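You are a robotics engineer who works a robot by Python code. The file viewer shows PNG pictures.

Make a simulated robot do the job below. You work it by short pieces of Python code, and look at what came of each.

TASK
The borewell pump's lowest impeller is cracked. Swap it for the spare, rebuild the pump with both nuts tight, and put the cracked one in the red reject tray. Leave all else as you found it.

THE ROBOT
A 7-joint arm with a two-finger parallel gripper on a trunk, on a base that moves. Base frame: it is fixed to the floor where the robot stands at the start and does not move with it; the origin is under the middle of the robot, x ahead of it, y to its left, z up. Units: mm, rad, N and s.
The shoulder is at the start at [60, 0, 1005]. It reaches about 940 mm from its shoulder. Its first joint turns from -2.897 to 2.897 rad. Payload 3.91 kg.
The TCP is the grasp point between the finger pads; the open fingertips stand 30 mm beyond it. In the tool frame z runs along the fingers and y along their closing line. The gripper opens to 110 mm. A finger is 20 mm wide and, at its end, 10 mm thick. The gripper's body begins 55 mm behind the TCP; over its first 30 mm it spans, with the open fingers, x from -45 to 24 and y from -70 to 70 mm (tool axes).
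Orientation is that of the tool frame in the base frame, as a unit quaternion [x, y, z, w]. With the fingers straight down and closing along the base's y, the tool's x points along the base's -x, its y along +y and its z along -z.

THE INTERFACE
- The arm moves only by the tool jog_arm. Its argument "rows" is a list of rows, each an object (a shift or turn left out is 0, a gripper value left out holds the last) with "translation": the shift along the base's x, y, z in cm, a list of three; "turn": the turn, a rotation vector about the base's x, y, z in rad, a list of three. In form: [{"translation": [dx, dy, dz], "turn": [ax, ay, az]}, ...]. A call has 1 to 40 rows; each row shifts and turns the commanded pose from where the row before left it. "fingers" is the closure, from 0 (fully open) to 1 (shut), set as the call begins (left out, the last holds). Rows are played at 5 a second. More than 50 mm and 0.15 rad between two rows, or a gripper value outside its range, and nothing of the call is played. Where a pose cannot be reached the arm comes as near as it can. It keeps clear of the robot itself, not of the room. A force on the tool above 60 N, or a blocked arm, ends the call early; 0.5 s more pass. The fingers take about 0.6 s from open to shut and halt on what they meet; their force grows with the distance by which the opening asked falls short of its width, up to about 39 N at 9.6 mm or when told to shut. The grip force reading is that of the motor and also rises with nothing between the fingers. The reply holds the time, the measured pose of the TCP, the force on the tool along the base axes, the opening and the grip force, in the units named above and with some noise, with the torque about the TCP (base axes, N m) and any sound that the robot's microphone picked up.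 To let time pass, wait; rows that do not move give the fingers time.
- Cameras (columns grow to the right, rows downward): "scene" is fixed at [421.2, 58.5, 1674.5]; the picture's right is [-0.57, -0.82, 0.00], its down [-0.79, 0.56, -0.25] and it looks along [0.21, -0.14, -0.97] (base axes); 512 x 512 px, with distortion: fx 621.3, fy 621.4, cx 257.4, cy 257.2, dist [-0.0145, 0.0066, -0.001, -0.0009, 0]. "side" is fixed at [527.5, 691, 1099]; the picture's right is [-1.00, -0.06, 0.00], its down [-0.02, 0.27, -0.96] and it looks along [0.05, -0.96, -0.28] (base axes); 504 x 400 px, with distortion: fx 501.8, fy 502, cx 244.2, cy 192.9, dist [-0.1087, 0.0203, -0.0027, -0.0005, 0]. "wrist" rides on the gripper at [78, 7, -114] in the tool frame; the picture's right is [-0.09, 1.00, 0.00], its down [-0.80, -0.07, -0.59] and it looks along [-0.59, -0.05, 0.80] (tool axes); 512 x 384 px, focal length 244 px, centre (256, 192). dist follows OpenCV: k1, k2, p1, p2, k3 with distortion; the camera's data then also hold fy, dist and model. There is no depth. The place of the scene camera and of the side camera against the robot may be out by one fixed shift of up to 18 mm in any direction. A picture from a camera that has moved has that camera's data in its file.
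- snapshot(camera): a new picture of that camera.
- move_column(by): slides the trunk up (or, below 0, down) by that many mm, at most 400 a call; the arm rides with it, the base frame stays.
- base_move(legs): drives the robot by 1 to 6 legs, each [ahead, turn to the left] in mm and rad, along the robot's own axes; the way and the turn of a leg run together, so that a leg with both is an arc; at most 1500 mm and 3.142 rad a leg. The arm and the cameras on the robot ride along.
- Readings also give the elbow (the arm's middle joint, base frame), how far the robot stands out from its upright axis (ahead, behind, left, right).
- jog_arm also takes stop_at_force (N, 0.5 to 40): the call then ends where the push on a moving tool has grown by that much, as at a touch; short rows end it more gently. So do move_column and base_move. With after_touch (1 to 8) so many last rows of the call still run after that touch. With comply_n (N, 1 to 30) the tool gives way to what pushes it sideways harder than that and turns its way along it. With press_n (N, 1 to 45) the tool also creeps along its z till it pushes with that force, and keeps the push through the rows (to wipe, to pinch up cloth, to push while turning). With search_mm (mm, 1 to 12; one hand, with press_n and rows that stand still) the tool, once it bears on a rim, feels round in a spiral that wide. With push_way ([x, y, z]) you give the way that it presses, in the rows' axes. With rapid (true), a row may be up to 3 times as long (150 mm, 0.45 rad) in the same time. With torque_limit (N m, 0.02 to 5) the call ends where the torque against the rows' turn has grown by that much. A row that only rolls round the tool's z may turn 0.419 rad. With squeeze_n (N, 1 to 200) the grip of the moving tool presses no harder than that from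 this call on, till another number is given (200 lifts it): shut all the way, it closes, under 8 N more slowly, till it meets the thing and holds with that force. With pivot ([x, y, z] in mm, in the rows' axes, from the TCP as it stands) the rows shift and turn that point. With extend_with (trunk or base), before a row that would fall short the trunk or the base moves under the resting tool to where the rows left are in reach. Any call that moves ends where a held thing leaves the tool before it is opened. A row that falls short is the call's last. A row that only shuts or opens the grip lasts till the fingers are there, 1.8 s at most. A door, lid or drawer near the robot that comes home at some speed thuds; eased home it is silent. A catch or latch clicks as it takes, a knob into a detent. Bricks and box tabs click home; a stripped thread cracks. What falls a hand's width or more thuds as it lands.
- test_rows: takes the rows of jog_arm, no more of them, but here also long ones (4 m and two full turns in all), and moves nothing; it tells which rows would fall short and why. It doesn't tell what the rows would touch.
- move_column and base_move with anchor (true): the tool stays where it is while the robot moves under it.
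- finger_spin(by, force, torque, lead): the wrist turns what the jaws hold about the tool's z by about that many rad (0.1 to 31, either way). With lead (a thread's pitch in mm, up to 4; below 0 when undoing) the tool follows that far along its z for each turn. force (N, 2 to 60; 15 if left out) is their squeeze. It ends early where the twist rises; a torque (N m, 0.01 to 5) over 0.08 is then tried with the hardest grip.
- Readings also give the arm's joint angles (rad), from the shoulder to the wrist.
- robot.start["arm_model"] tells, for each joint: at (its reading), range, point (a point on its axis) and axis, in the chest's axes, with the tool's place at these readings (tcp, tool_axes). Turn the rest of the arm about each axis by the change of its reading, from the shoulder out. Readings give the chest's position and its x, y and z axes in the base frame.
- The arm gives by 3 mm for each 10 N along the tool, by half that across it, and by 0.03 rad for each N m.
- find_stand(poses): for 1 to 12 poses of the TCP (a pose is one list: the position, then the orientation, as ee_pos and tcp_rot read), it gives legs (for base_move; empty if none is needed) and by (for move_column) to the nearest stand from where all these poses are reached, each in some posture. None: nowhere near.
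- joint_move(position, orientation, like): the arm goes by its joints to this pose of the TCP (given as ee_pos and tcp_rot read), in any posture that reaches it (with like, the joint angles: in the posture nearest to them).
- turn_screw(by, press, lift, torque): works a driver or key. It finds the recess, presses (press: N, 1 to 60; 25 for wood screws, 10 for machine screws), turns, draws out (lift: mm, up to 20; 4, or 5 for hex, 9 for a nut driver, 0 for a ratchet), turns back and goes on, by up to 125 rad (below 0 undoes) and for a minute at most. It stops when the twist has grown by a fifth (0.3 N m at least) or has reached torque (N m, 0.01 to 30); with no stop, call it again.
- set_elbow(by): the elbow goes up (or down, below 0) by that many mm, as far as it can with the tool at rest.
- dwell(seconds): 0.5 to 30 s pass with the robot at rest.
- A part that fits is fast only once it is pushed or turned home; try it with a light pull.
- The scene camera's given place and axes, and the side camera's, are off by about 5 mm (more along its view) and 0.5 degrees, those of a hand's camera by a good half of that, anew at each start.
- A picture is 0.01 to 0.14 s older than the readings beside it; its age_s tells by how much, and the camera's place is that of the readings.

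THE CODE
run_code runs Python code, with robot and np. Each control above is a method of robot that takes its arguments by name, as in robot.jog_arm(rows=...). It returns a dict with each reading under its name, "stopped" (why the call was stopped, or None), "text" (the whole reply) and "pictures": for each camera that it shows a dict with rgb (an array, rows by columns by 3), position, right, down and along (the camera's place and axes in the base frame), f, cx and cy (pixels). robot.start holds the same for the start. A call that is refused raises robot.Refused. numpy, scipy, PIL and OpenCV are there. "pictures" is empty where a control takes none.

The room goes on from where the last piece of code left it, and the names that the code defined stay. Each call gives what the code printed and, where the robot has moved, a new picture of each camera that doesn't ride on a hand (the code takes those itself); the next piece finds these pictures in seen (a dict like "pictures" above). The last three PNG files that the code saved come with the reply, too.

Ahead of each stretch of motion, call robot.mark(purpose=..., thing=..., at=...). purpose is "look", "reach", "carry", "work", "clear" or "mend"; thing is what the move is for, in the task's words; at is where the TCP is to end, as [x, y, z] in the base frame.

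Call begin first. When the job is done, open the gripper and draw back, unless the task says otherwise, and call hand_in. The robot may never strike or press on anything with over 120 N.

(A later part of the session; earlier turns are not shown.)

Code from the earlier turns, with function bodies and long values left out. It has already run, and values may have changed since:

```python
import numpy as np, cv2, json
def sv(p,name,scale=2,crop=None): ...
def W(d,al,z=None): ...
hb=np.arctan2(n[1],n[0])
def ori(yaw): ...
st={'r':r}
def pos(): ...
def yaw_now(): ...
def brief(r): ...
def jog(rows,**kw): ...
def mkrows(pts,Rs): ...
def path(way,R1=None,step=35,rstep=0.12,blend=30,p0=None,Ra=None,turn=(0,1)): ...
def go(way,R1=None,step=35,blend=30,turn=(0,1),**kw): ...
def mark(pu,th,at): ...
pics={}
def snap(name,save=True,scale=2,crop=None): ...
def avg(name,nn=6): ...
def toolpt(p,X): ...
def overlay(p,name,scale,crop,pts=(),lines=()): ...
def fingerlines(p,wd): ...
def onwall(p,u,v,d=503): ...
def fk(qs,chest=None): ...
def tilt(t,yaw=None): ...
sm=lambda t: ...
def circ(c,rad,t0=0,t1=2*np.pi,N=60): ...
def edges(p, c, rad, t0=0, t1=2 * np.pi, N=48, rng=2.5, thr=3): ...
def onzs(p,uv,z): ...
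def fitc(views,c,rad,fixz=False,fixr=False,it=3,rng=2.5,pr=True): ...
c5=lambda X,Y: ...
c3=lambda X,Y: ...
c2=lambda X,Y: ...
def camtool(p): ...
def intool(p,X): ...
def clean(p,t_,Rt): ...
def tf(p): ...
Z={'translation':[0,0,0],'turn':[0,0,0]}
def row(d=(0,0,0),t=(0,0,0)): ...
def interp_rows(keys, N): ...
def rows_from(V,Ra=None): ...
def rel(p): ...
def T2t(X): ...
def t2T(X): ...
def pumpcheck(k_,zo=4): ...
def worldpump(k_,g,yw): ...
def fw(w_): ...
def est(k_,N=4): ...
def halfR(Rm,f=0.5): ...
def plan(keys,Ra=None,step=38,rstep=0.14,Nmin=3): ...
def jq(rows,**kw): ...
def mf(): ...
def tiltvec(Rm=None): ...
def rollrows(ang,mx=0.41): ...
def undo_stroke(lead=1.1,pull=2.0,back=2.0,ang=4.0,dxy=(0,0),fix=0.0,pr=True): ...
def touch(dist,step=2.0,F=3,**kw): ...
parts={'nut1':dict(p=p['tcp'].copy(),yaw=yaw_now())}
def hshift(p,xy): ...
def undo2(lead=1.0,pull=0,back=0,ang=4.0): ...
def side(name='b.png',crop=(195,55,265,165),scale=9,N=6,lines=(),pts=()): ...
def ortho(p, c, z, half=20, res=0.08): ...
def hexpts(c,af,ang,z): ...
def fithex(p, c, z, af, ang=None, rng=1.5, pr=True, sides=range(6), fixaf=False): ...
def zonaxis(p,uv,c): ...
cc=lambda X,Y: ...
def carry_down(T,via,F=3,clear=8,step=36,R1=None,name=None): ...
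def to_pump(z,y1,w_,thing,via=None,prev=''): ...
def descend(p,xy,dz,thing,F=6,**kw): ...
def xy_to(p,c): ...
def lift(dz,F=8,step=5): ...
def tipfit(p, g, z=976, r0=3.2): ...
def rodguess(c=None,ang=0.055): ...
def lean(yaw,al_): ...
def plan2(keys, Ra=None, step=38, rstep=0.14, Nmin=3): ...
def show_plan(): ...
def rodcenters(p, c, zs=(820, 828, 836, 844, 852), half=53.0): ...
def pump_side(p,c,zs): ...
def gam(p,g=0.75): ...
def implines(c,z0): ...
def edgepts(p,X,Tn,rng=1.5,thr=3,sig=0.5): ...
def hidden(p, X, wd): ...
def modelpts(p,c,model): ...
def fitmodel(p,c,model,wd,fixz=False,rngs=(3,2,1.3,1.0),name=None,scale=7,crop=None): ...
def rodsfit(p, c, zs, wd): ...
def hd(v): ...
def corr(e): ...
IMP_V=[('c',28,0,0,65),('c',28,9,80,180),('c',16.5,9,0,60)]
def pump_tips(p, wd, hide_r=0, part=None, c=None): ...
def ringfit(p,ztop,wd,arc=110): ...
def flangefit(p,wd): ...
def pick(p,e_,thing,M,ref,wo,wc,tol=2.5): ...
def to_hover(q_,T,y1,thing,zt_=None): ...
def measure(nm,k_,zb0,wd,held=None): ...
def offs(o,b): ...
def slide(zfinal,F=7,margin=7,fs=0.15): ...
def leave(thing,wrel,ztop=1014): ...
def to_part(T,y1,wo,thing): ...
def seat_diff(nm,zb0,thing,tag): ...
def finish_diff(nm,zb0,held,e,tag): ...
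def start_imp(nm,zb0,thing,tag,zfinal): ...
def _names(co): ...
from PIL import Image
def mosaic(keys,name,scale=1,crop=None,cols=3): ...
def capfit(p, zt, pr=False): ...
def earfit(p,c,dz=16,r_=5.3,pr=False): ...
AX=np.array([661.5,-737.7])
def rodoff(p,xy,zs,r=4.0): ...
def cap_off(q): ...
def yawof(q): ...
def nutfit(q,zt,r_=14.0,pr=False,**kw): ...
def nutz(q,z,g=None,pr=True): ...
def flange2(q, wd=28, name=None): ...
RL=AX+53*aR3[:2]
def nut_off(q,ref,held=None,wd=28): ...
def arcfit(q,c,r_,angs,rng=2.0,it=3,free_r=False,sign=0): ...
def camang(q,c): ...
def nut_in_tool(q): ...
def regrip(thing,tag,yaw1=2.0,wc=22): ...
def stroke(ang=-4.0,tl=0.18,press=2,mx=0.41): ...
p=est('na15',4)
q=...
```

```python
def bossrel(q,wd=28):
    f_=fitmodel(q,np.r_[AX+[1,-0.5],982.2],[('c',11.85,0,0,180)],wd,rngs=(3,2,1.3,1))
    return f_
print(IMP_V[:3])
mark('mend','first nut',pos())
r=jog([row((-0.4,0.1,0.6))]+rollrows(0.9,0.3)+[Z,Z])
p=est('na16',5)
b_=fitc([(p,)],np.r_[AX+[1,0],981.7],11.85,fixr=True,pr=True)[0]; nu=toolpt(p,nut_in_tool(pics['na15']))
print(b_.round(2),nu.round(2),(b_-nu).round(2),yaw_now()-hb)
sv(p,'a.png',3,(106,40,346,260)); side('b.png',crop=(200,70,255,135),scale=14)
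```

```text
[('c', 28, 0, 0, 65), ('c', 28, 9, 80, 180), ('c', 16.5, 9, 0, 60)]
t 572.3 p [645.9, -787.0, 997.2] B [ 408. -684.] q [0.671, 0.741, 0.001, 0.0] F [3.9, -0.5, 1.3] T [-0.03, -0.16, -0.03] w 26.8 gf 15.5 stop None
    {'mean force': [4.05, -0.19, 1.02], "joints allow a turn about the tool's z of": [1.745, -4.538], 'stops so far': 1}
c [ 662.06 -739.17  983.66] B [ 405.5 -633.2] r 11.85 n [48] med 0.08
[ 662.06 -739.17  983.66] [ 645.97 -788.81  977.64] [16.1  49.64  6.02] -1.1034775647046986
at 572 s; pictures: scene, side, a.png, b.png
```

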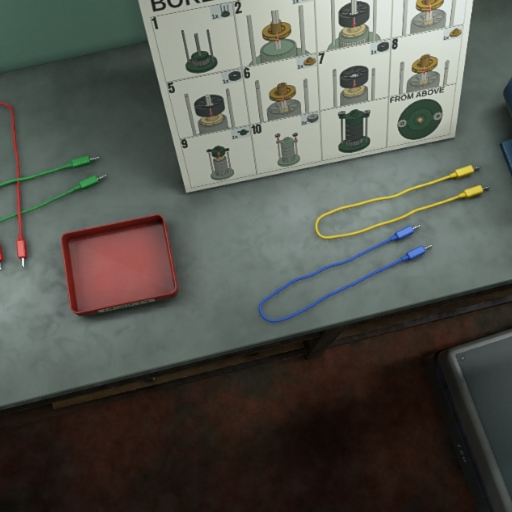

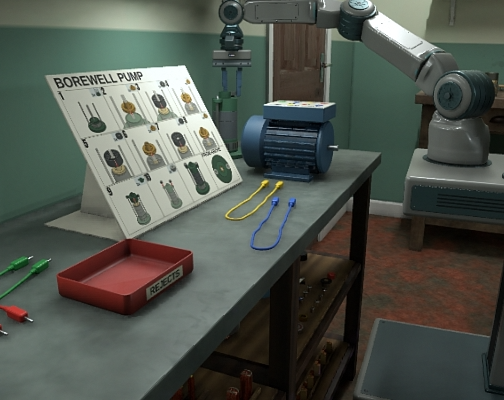

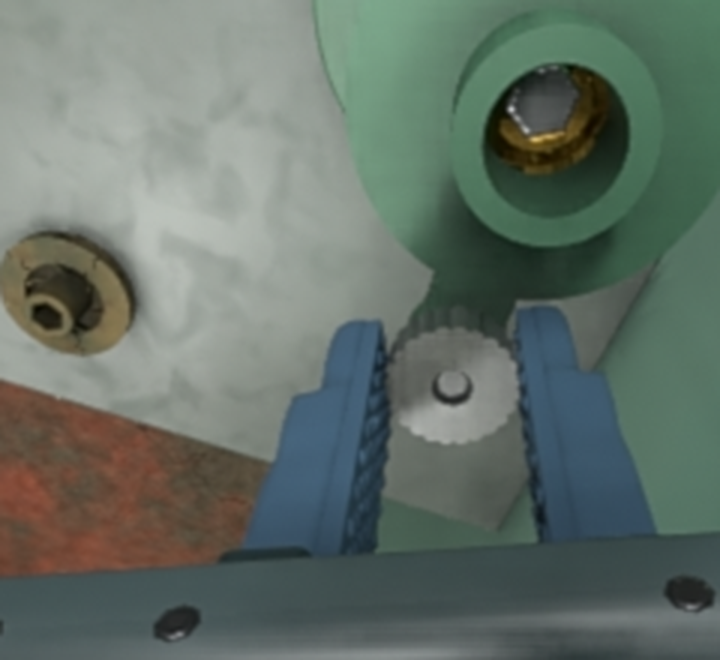

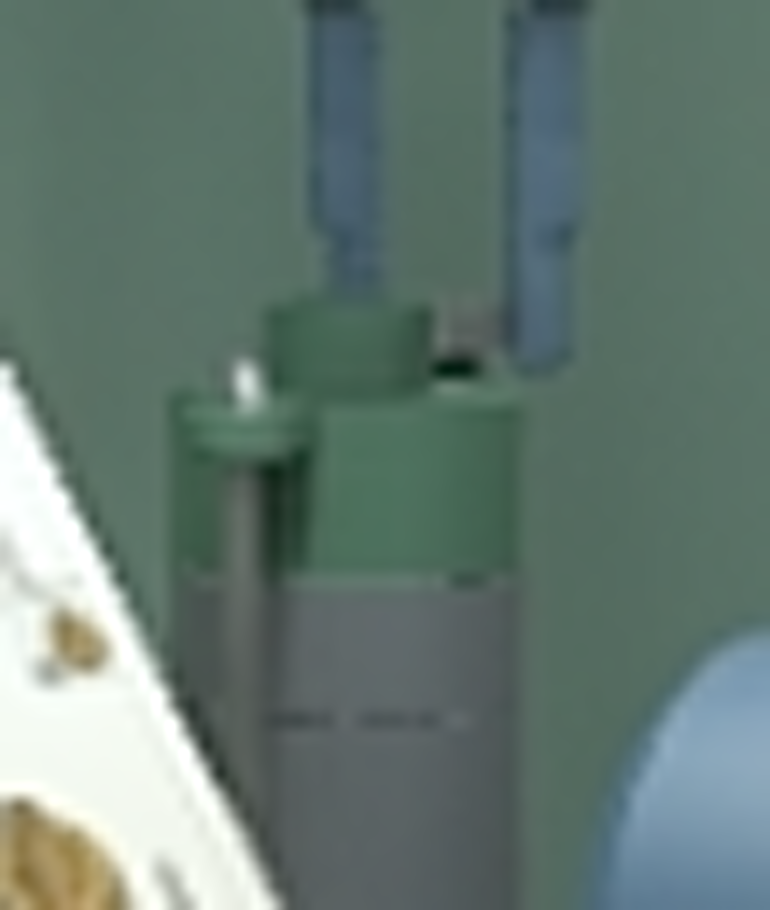

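```python
r=jog([row((0.7,0,0.4))]+rollrows(1.1,0.3)+[Z,Z])
p=est('na17',5)
for k_ in ['k3','na17']:
    q=pics[k_]
    f_=fitmodel(q,np.r_[AX+[1,-0.5],982.2],[('c',11.85,0,0,180),('c',17,0,0,180)],28,rngs=(3,2,1.3,1),name='c.png' if k_=='na17' else None,crop=(196,60,416,260),scale=4)
    nu=fitc([(q,)],toolpt(q,np.array([0,0,20.])),13.9,fixr=True,pr=False)[0]
    print(k_,f_,nu.round(2),(f_[0]-nu).round(2),yaw_now()-hb)
mosaic(['na17','k3'],'a.png',3,(196,40,446,260)); side('b.png',crop=(200,70,255,135),scale=14)
```

```text
t 574.0 p [643.9, -788.2, 998.1] B [ 406. -685.] q [0.183, 0.983, 0.002, -0.001] F [-1.4, 0.4, 0.8] T [-0.02, 0.0, -0.05] w 26.8 gf 14.9 stop None
    {'mean force': [-1.4, 0.99, -0.19], "joints allow a turn about the tool's z of": [2.793, -3.491], 'stops so far': 1}
k3 (array([ 662.32303648, -736.13751032,  983.40773544]), 79, 0.1) [ 646.76 -787.6   979.19] [15.57 51.47  4.22] 0.00013033731387041003
na17 (array([ 660.55635007, -738.7553956 ,  984.64054126]), 71, 0.13) [ 645.78 -788.98  977.59] [14.78 50.23  7.05] 0.00013033731387041003
at 574 s; pictures: scene, side, a.png, b.png
```

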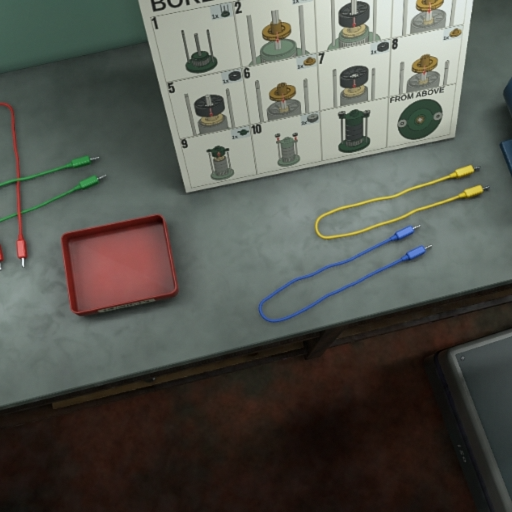

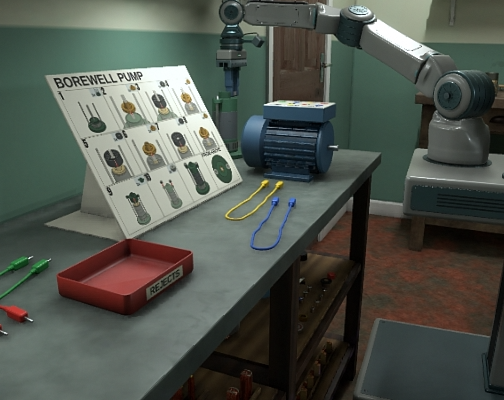

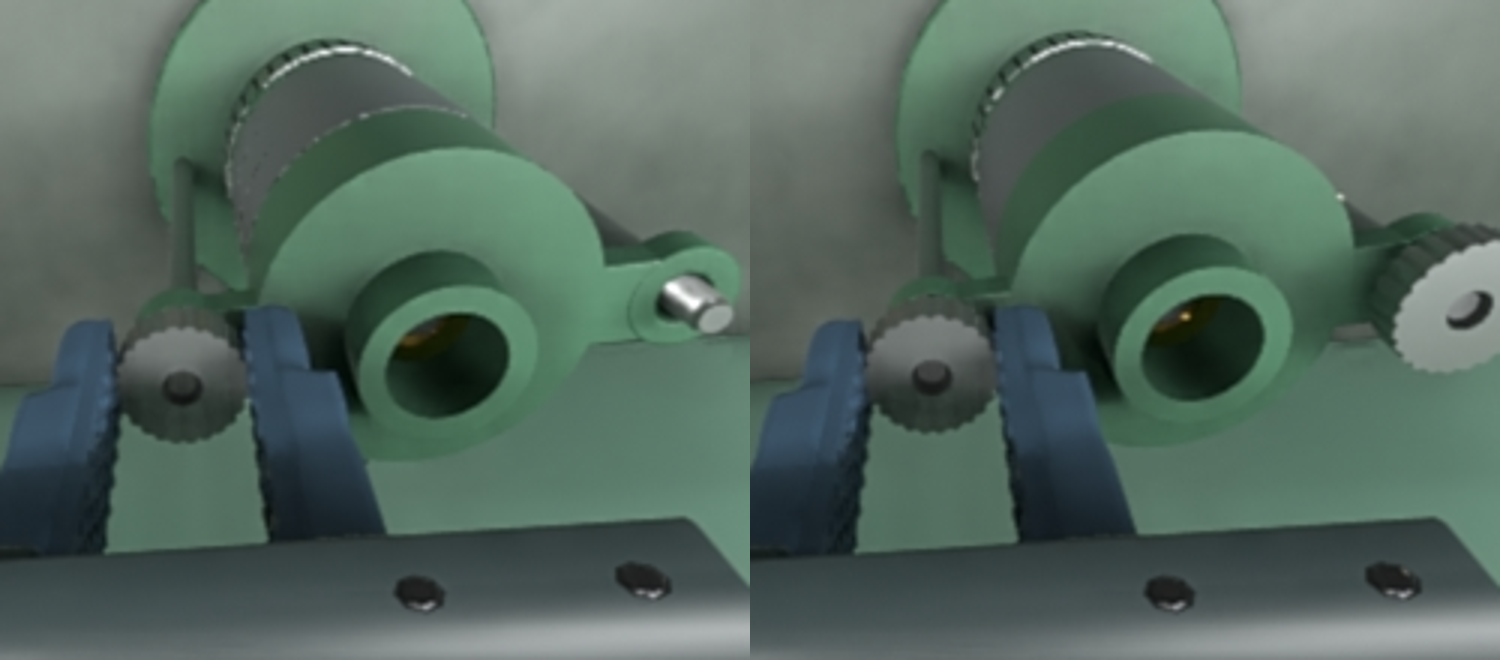

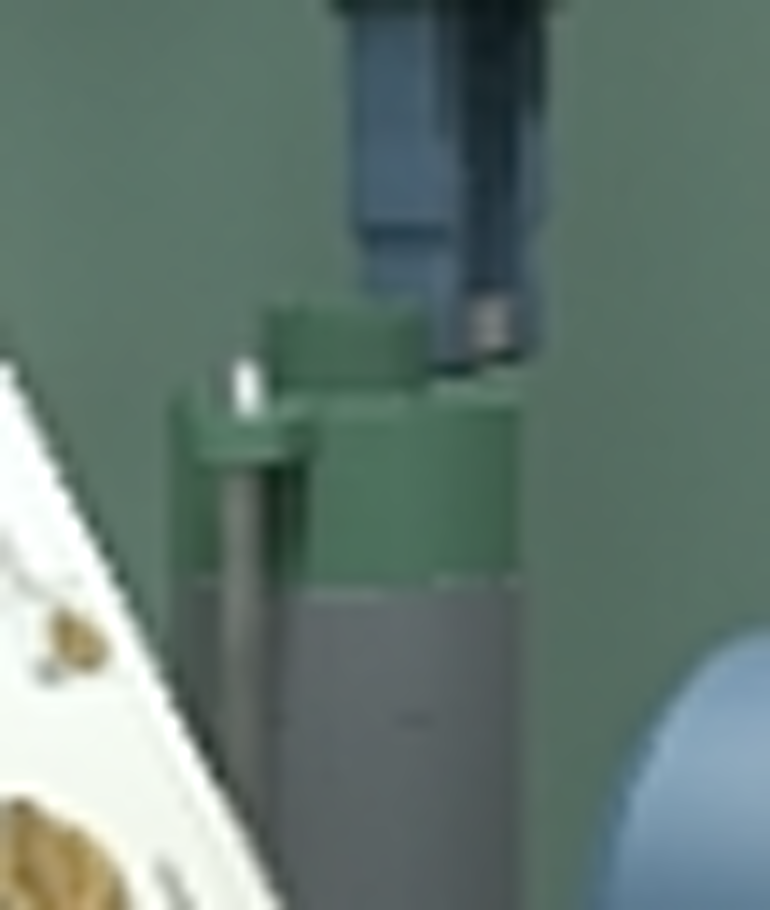

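```python
def sideavg(N=12):
    ims=[]
    for i_ in range(N):
        s_=robot.snapshot(camera='side'); ims.append(s_['pictures']['side']['rgb'].astype(float))
    return np.mean(ims,0)
SD={}
SD['y0']=sideavg()
r=jog([row((0,0,0.2))]+rollrows(1.0,0.3)+[Z]); SD['y1']=sideavg(); est('na18',4)
r=jog([row((0,0,0.2))]+rollrows(1.0,0.3)+[Z,Z]); SD['y2']=sideavg(); p=est('na19',5)
for k_,im in SD.items():
    g=im[94:106,214:222].mean(2); print(k_); print((im[94:107,214:217,1].mean(1)).round(0), (im[94:107,217,0]).round(0))
mosaic(['na19','na14','na12'],'a.png',4,(186,60,316,240))
ims=[Image.fromarray(np.clip(SD[k_][85:125,208:242]*1.4,0,255).astype(np.uint8)).resize((34*14,40*14),Image.BICUBIC) for k_ in SD]
M_=Image.new('RGB',(34*14*3,40*14)); [M_.paste(im,(i_*34*14,0)) for i_,im in enumerate(ims)]; M_.save('b.png')
```

```text
t 575.6 p [644.2, -788.6, 997.9] B [ 407. -686.] q [-0.312, 0.95, 0.0, -0.001] F [-2.6, -0.7, -0.1] T [-0.04, -0.03, -0.11] w 26.8 gf 15.1 stop None
    {"joints allow a turn about the tool's z of": [3.84, -2.443], 'stops so far': 1}
t 577.2 p [645.4, -788.9, 997.4] B [ 408. -686.] q [0.73, -0.683, 0.001, 0.001] F [1.3, -3.6, 0.2] T [-0.06, 0.03, -0.04] w 26.8 gf 14.8 stop None
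    {'mean force': [0.63, -3.5, 0.08], "joints allow a turn about the tool's z of": [4.712, -1.396], 'stops so far': 1}
y0
[89. 90. 93. 94. 93. 96. 94. 91. 92. 67. 72. 73. 74.] [ 66.  90. 188. 224. 203. 136.  65.  61.  68.  47.  65.  71.  76.]
y1
[89. 90. 92. 93. 93. 96. 99. 92. 93. 70. 68. 71. 73.] [ 66.  86. 166. 201. 180. 130.  74.  60.  64.  49.  58.  71.  76.]
y2
[87. 88. 91. 88. 79. 88. 95. 91. 92. 79. 67. 71. 72.] [ 64.  85. 164. 197. 177. 137.  77.  60.  63.  56.  56.  70.  76.]
at 577 s; pictures: scene, side, a.png, b.png
```

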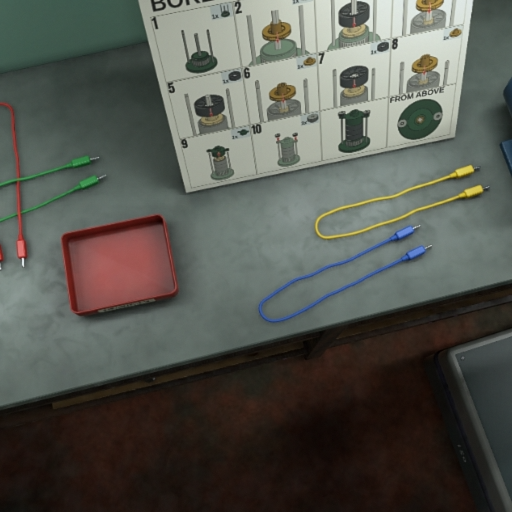

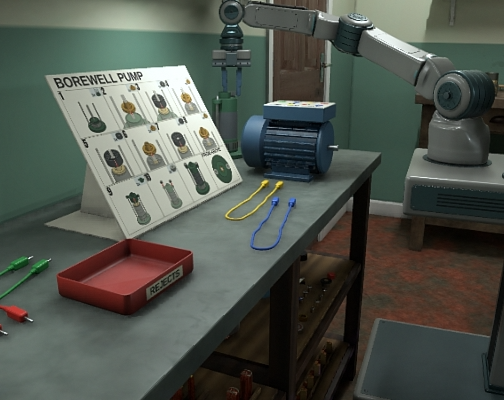

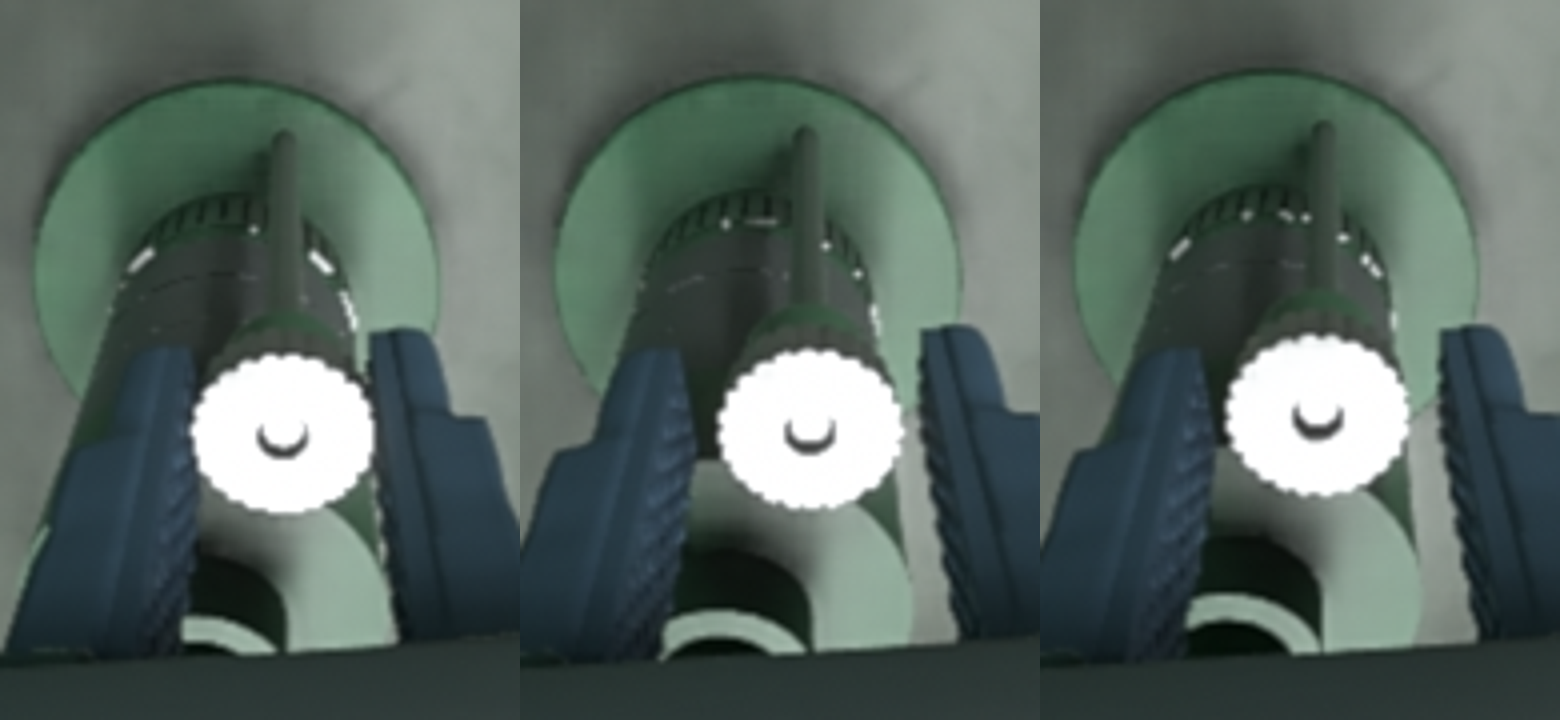

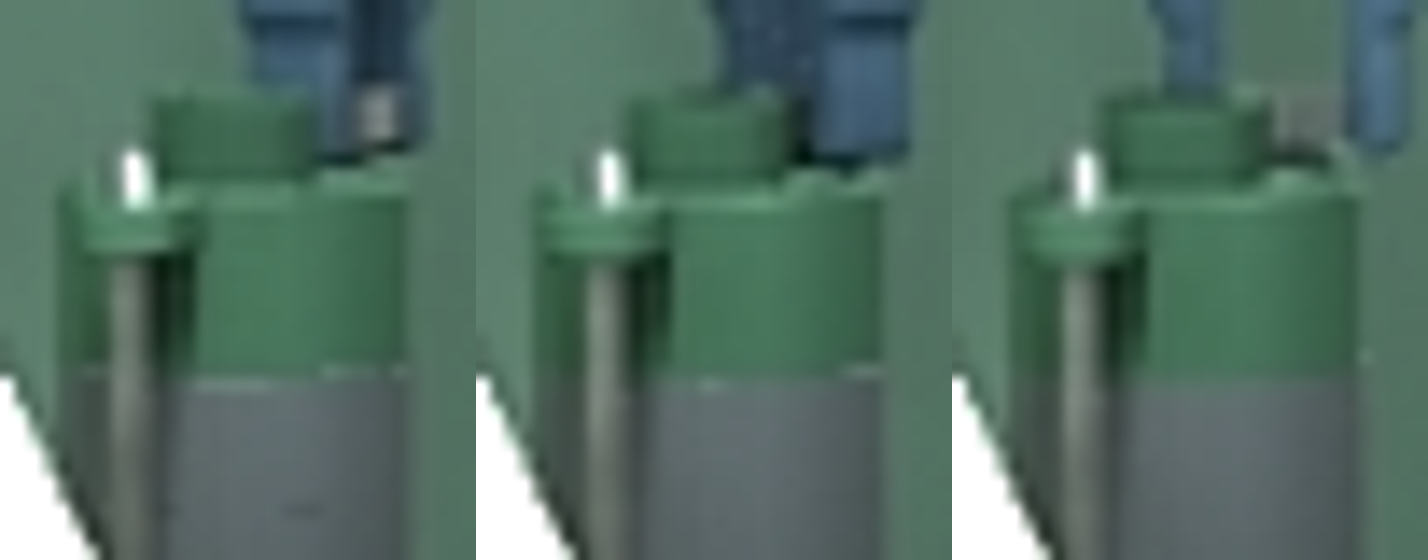

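```python
r=leave('first nut',37,1020)
p=est('nb0',4)
T=parts['nut2']['p']*[1,1,0]+np.array([0,0,856.])
way=[W(340,-680,1024),W(205,-659,915),T]
rows=path(way,R1=ori(hb+2.0),step=42,blend=35,Ra=halfR(p['R']))
t_=robot.test_rows(rows=rows)['text']; print(len(rows),t_[:300])
if 'every row' in t_:
    mark('reach','second nut',T)
    jog(rows,fingers=fw(38))
    p=est('nb1',4)
    c_,r_=nutz(p,812.3,T); e_=intool(p,c_)-np.array([0,0,21.5]); print(e_,tiltvec(p['R']))
    mosaic(['nb0','nb1'],'a.png',3,(136,40,376,260))
```

```text
9 every row is in reach
t 581.9 p [445.1, -679.8, 853.8] B [ 182. -656.] q [0.729, -0.685, 0.001, 0.001] F [0.1, -0.5, 0.0] T [-0.04, 0.02, 0.0] w 38.0 gf 0.0 stop None
    {"joints allow a turn about the tool's z of": [4.538, -2.094], 'stops so far': 1}
c [ 447.52 -679.75  812.3 ] B [ 183.9 -654.9] r 14.01 n [48] med 0.21
[-0.42661173 -2.23296726 20.92652982] [-0.00230954  0.00070699  0.        ]
at 582 s; pictures: scene, side, a.png
```

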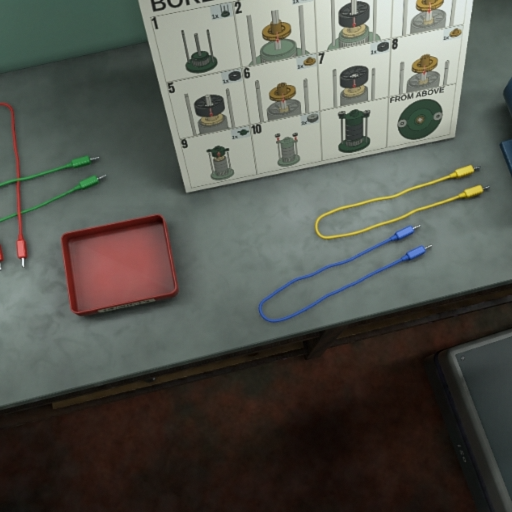

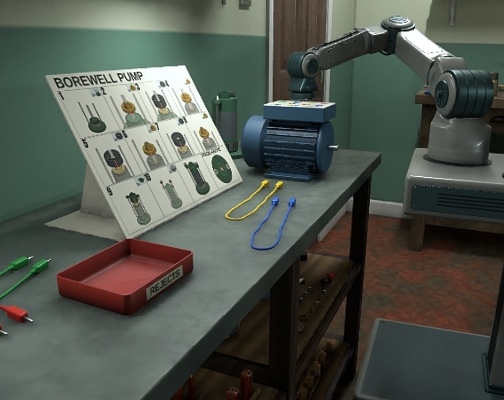

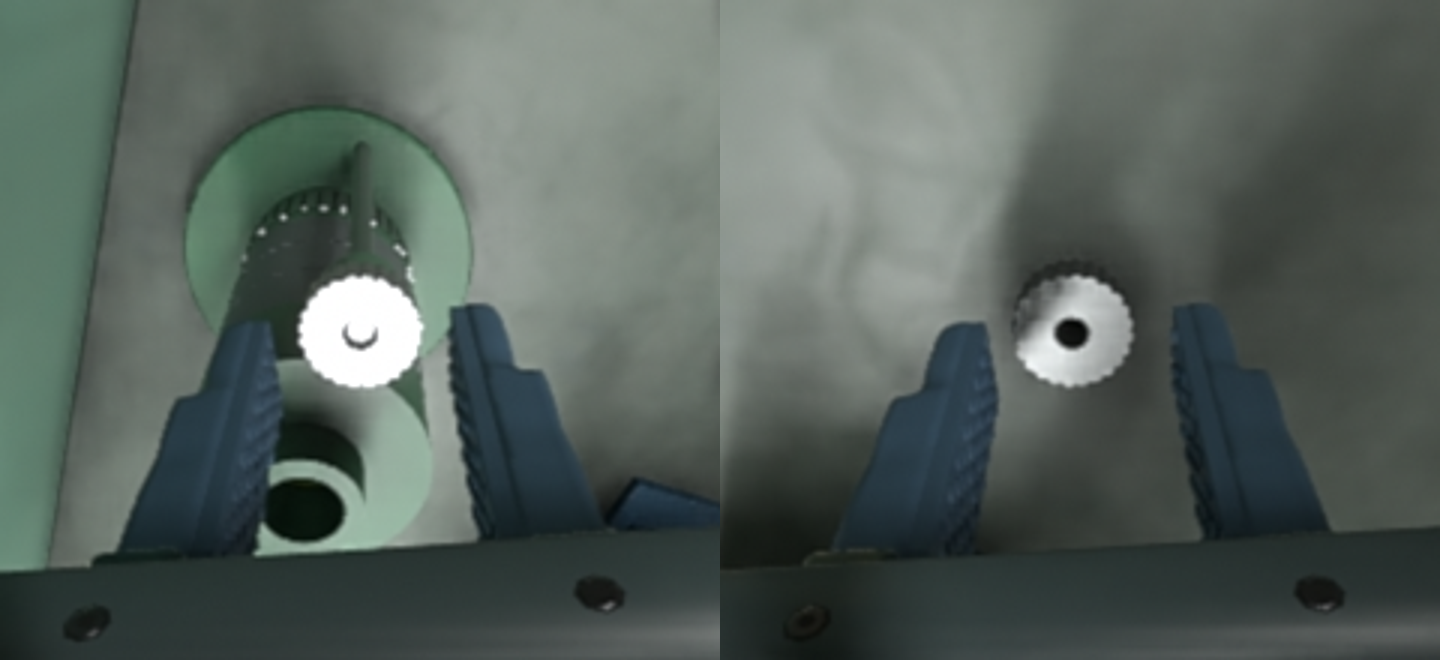

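```python
r=descend(p,0.85*e_[:2],-e_[2]+0.3,'second nut',F=5)
p=est('nb2',4)
c_,r_=nutz(p,812.3,c_); h_=intool(p,c_); print(h_.round(2))
assert r['stopped'] is None and np.abs(h_[:2]).max()<2
jog([row(hshift(p,0.7*h_[:2])),Z,Z,Z],fingers=fw(22))
p=est('nb3',4); c_,r_=nutz(p,812.3,c_); NH=intool(p,c_); print('held',NH.round(2))
T=np.array([679.0,-687.4,1029.])
way=[W(188,-655,885),W(290,-648,1025),W(372,-594,1038),T]
rows=path(way,R1=ori(hb+2.0),step=38,blend=30,Ra=halfR(p['R']))
t_=robot.test_rows(rows=rows)['text']; print(len(rows),t_[:300])
if 'every row' in t_:
    mark('carry','second nut',T)
    jog(rows)
    p=est('nb4',5); mosaic(['nb4','l5'],'a.png',4,(166,20,356,220))
    print(p['tcp'],tiltvec(p['R']),yaw_now()-hb, nut_in_tool(p).round(2))
```

```text
t 583.7 p [449.2, -680.1, 834.6] B [ 186. -655.] q [0.727, -0.687, 0.002, -0.001] F [0.5, 0.6, 0.6] T [0.02, 0.0, -0.01] w 38.0 gf 0.1 stop None
    {"joints allow a turn about the tool's z of": [4.538, -2.094], 'stops so far': 1}
c [ 448.2  -680.96  812.3 ] B [ 185.  -655.8] r 13.96 n [47] med 0.23
[ 0.35  0.54 22.09]
t 584.9 p [449.2, -680.1, 834.4] B [ 186. -655.] q [0.727, -0.687, 0.001, -0.001] F [0.9, -0.1, -0.4] T [0.0, 0.01, 0.01] w 26.6 gf 17.5 stop None
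    {'mean force': [0.31, -0.41, -0.1], "joints allow a turn about the tool's z of": [4.538, -2.094], 'stops so far': 1}
c [ 448.63 -681.08  812.3 ] B [ 185.4 -655.8] r 14.01 n [44] med 0.24
held [ 0.46  0.09 21.88]
11 every row is in reach
t 587.7 p [680.4, -686.5, 1030.6] B [ 404. -577.] q [0.727, -0.687, 0.002, -0.001] F [-0.1, -0.3, -1.2] T [0.01, -0.01, 0.0] w 26.6 gf 17.8 stop None
    {"joints allow a turn about the tool's z of": [4.538, -1.571], 'stops so far': 1}
[ 680.03225159 -687.04577514 1031.63762493] [ 0.00041802 -0.00412022  0.        ] 1.9956122716187719 [ 0.32  0.15 22.25]
at 588 s; pictures: scene, side, a.png
```

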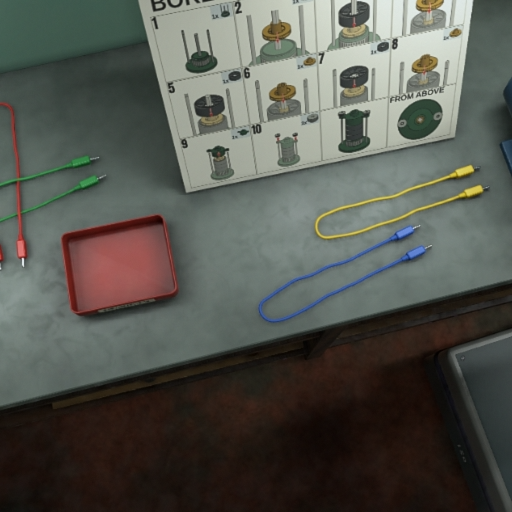

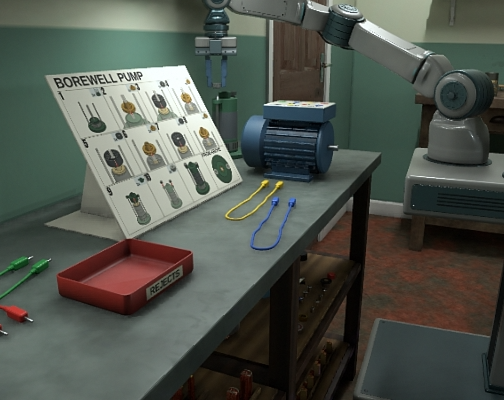

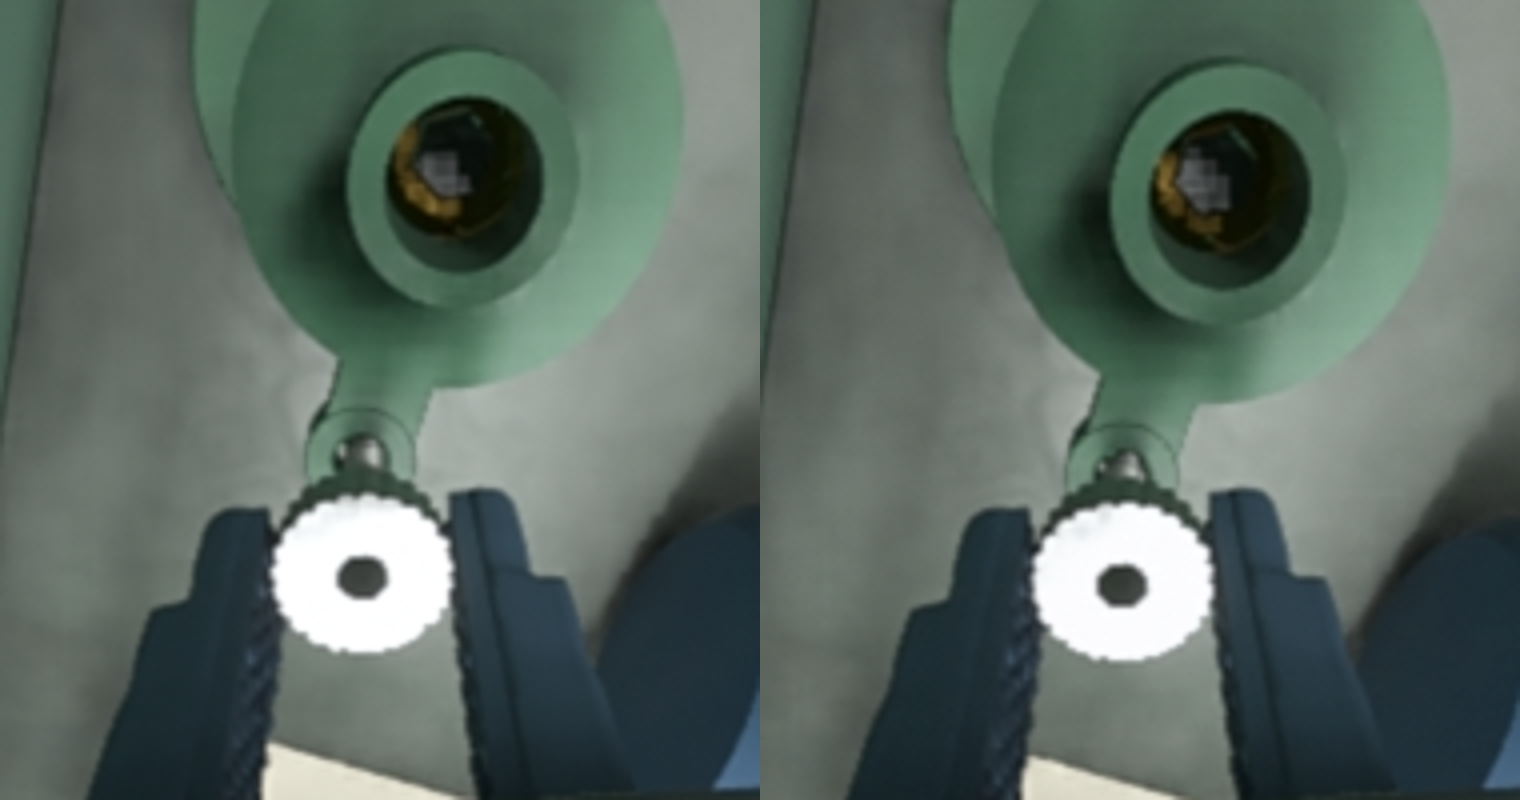

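```python
def bossfit(q): return fitc([(q,)],np.r_[AX+[0.5,-0.5],981.8],11.85,fixr=True,pr=False,rng=3)[0]
for k_ in ['l3_0','l3_1','l3_2','l3_3','l4_0','l4_1','l5','nb4']:
    q=pics[k_]; b_=bossfit(q); nu=toolpt(q,nut_in_tool(q))
    print(k_,'boss',b_.round(2),'nut',nu.round(2),'d',(nu-b_).round(2),tiltvec(q['R']).round(4))
for k_ in ['l5','nb4']:
    q=pics[k_]; b_=bossfit(q)
    e_=arcfit(q,np.r_[RL+[0.3,-0.3],b_[2]-16.5],10.9,camang(q,RL)+np.r_[np.linspace(-1.6,-1.0,6),np.linspace(-0.5,1.6,14)])
    h_=arcfit(q,np.r_[RL+[0.3,-0.3],b_[2]-16.5],5.1,camang(q,RL)+np.linspace(-1.3,1.3,14),rng=1.2,sign=1)
    print(k_,'ear',e_[0].round(2),e_[2:],'hole',h_[0].round(2),h_[2:],'rod',rodoff(q,RL,np.arange(965,968,0.5))[:2])
mosaic(['nb4','l5'],'a.png',12,(228,110,288,160))
```

```text
l3_0 boss [ 662.09 -737.72  983.06] nut [ 678.46 -687.14  980.23] d [16.37 50.58 -2.83] [-0.003  -0.0013  0.    ]
l3_1 boss [ 661.05 -737.66  982.17] nut [ 677.66 -686.94  979.93] d [16.61 50.72 -2.25] [ 0.0071  0.0058 -0.    ]
l3_2 boss [ 662.38 -738.42  982.61] nut [ 678.91 -687.66  980.96] d [16.53 50.76 -1.65] [ 0.0031  0.0003 -0.    ]
l3_3 boss [ 663.3  -738.14  982.66] nut [ 679.99 -687.43  981.82] d [16.69 50.7  -0.84] [ 0.001  -0.0034  0.    ]
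l4_0 boss [ 662.14 -738.34  982.59] nut [ 678.99 -687.39  982.18] d [16.84 50.95 -0.4 ] [ 0.0026  0.0041 -0.    ]
l4_1 boss [ 662.23 -737.76  981.78] nut [ 678.65 -687.77  985.25] d [16.41 49.99  3.46] [ 0.0002  0.003  -0.    ]
l5 boss [ 662.13 -738.7   982.84] nut [ 678.97 -688.93 1006.55] d [16.85 49.77 23.72] [ 0.0002  0.0037 -0.    ]
nb4 boss [ 663.56 -737.5   981.95] nut [ 679.99 -687.37 1009.39] d [16.43 50.13 27.44] [ 0.0004 -0.0041  0.    ]
l5 ear [ 679.16 -689.43  966.34] (19, np.float64(0.2875154339228505)) hole [ 678.11 -687.59  966.34] (9, np.float64(0.166262225066089)) rod (np.float64(-0.27849297657884575), np.float64(12.247887910893265))
nb4 ear [ 680.76 -688.06  965.45] (18, np.float64(0.18771984819527532)) hole [ 680.03 -688.69  965.45] (12, np.float64(0.0537166622916061)) rod (np.float64(-1.8457627320513232), np.float64(11.256352203278587))
at 588 s; pictures: a.png
```

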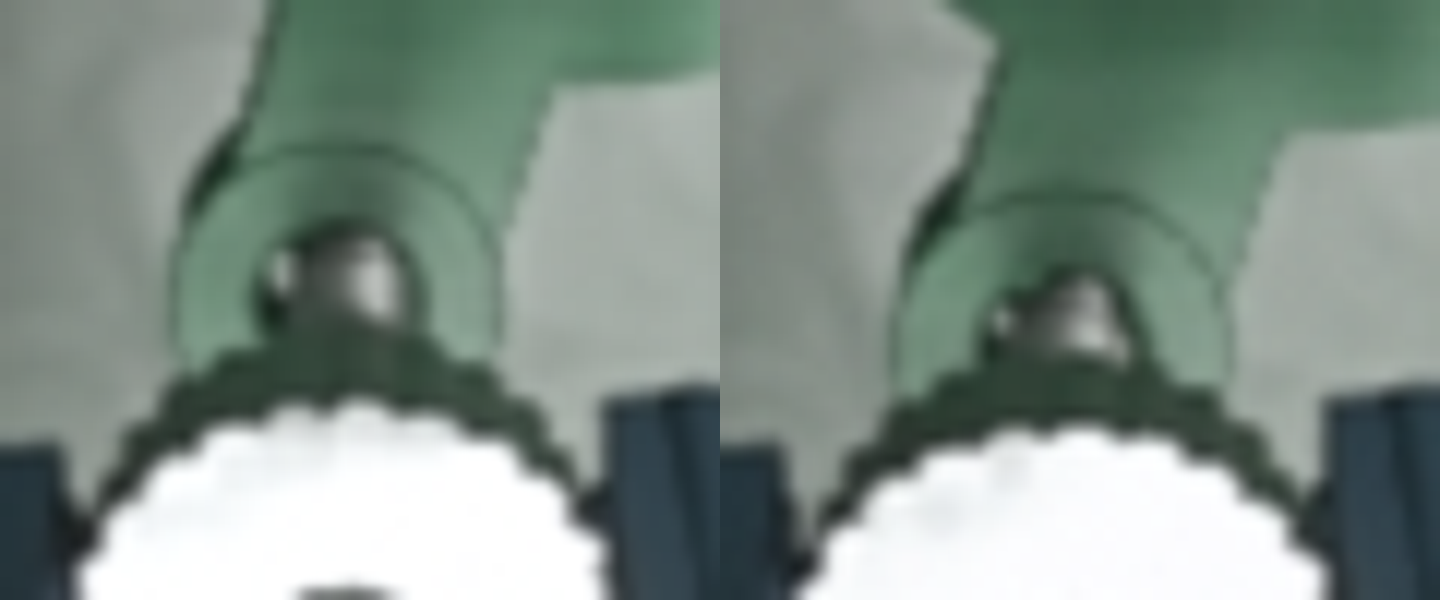

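```python
LREF=np.array([16.55,50.9])
def loff(q):
    b_=bossfit(q); nu=toolpt(q,nut_in_tool(q)); d=LREF-(nu-b_)[:2]
    print('boss',b_.round(2),'nut',nu.round(2),'rel',(nu-b_).round(2),'need',d.round(2),tiltvec(q['R']).round(4)); return d
mark('carry','second nut',[679.5,-687,1006])
jog([row((0.0,0.7,-8),-0.5*tiltvec(p['R'])),row((0,0,-5.5)),row((0,0,-3))],stop_at_force=3)
p=est('nb5',5); d_=loff(p)
if np.abs(d_).max()<1.8:
    r=jog([row(np.r_[0.8*d_,-1.2],-0.4*tiltvec(p['R']))]+[row((0,0,-1.4))]*8,stop_at_force=3)
    p=est('nb6',5); d_=loff(p)
mosaic(['nb6','l4_1'],'a.png',4,(166,20,356,220))
```

```text
t 588.8 p [678.8, -687.0, 1013.3] B [ 402. -578.] q [0.727, -0.687, 0.002, -0.001] F [0.8, -0.1, -1.0] T [0.0, -0.01, -0.02] w 26.6 gf 18.5 stop None
    {"joints allow a turn about the tool's z of": [4.538, -1.571], 'stops so far': 1}
boss [ 662.57 -737.73  982.72] nut [ 678.75 -687.57  991.98] rel [16.18 50.16  9.26] need [0.37 0.74] [ 0.0007 -0.0025  0.    ]
t 590.2 p [679.3, -685.4, 1009.3] B [ 402. -577.] q [0.726, -0.688, 0.0, 0.001] F [-0.3, -1.4, -0.6] T [0.01, 0.01, -0.01] w 26.6 gf 17.8 stop stopped in row 5: the force on the tool changed by as much as was asked; the commanded pose now lies on the row's line, as far along as the tool got
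    {"joints allow a turn about the tool's z of": [4.538, -1.571], 'stops so far': 1, 'stopped in row 5': "the force on the tool changed by as much as was asked; the commanded pose now lies on the row's line, as far along as the tool got"}
boss [ 662.65 -737.9   982.54] nut [ 678.8  -687.    988.49] rel [16.15 50.9   5.95] need [0.4 0. ] [-0.0007  0.0014  0.    ]
at 590 s; pictures: scene, side, a.png
```

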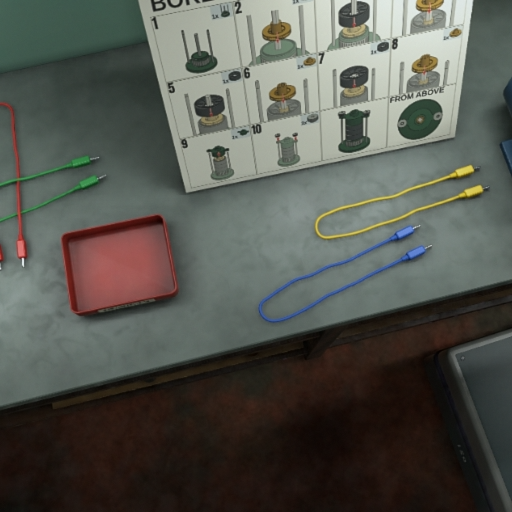

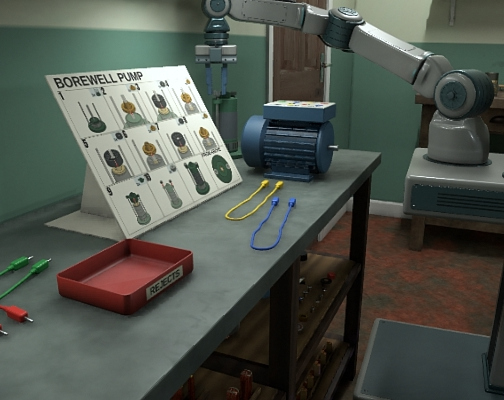

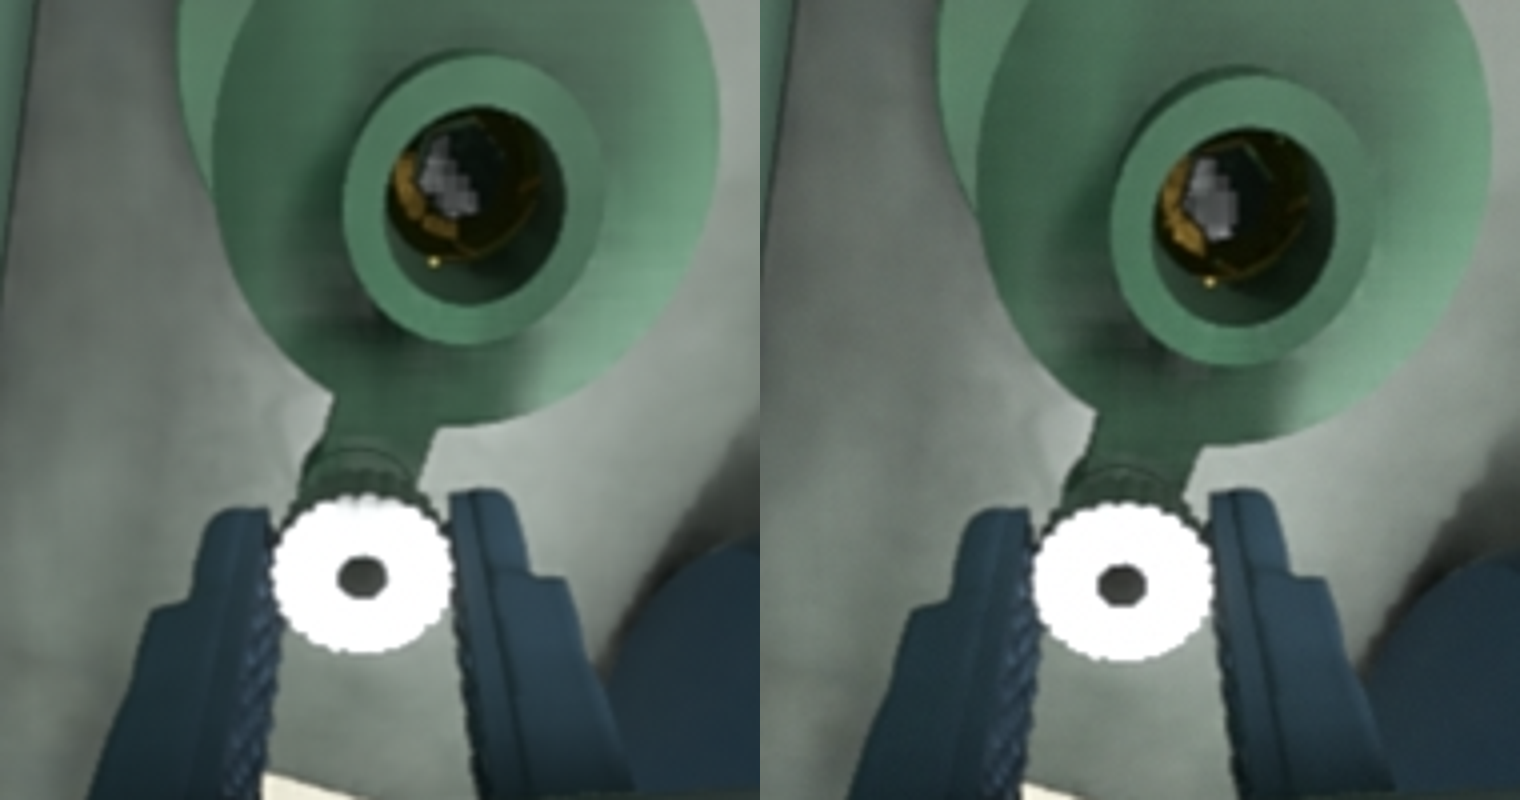

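```python
r=jog([row((0.25,-0.25,0)),row((0.2,-0.2,0)),Z,Z,Z,Z,Z,Z],press_n=3)
p=est('nb7',5); d_=loff(p)
```

```text
t 592.0 p [679.2, -686.1, 1004.2] B [ 402. -577.] q [0.727, -0.687, -0.001, 0.001] F [-0.7, -2.7, 3.8] T [-0.06, 0.12, -0.05] w 26.6 gf 17.2 stop None
    {'mean force': [-0.6, -1.24, 1.31], "joints allow a turn about the tool's z of": [4.538, -1.571], 'stops so far': 1}
boss [ 663.07 -737.09  981.89] nut [ 679.2  -686.62  982.37] rel [16.13 50.46  0.48] need [0.42 0.44] [ 0.0003  0.0034 -0.    ]
at 592 s; pictures: scene, side
```

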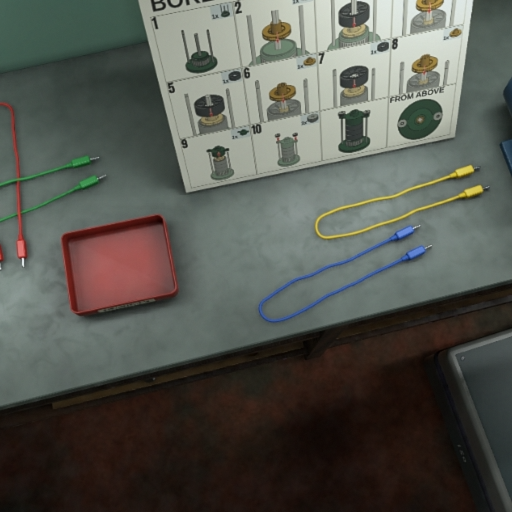

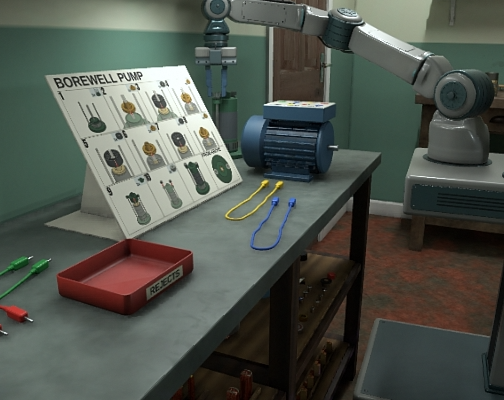

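```python
def regrip(thing,tag,yaw1=2.0,wc=22,zt=21.3):
    Fz=np.array(st['r'].get('mean force',st['r']['ft_force']),float)
    jq([row((0,0,0.3*max(min(Fz[2],4),-4))),Z],fingers=fw(37))
    ang=yaw1-((yaw_now()-hb+np.pi)%(2*np.pi)-np.pi)
    r=jq(rollrows(ang))
    q=est(tag,4); h=nut_in_tool(q); tv=tiltvec(q['R'])
    print(tag,'nut in tool',h.round(2),'nut',toolpt(q,h).round(2),'tilt',tv.round(4),'F',r['ft_force'])
    if np.abs(h[:2]).max()>3 or abs(h[2]-zt)>3: return None
    d=hshift(q,0.6*h[:2]); d=np.array(d,float); d[2]=-0.7*(h[2]-zt)
    r=jog([row(d,-0.6*tv),Z,Z,Z],fingers=fw(wc))
    return q
mark('work','second nut',pos()-[0,0,4])
r=stroke(tl=0.16,press=3)
for i_ in range(3):
    if r['stopped'] or np.linalg.norm(r['ft_force'][:2])>6: break
    q=regrip('second nut','nb8_%d'%i_,wc=23)
    if q is None: break
    loff(q)
    r=stroke(tl=0.14)
p=est('nb9',4); print(toolpt(p,nut_in_tool(p)).round(2)); sv(p,'a.png',4,(156,40,356,260))
```

```text
t 595.1 p [677.7, -688.2, 1004.0] B [ 402. -580.] q [0.927, 0.374, -0.001, 0.004] F [-1.4, -5.9, 2.6] T [-0.17, 0.1, 0.02] w 26.6 gf 17.3 stop None
    {'mean force': [-2.35, -5.76, 2.31], "joints allow a turn about the tool's z of": [0.524, -5.585], 'stops so far': 1}
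yaw -2.01 False
[ 678.65 -688.52  981.82]
at 595 s; pictures: scene, side, a.png
```

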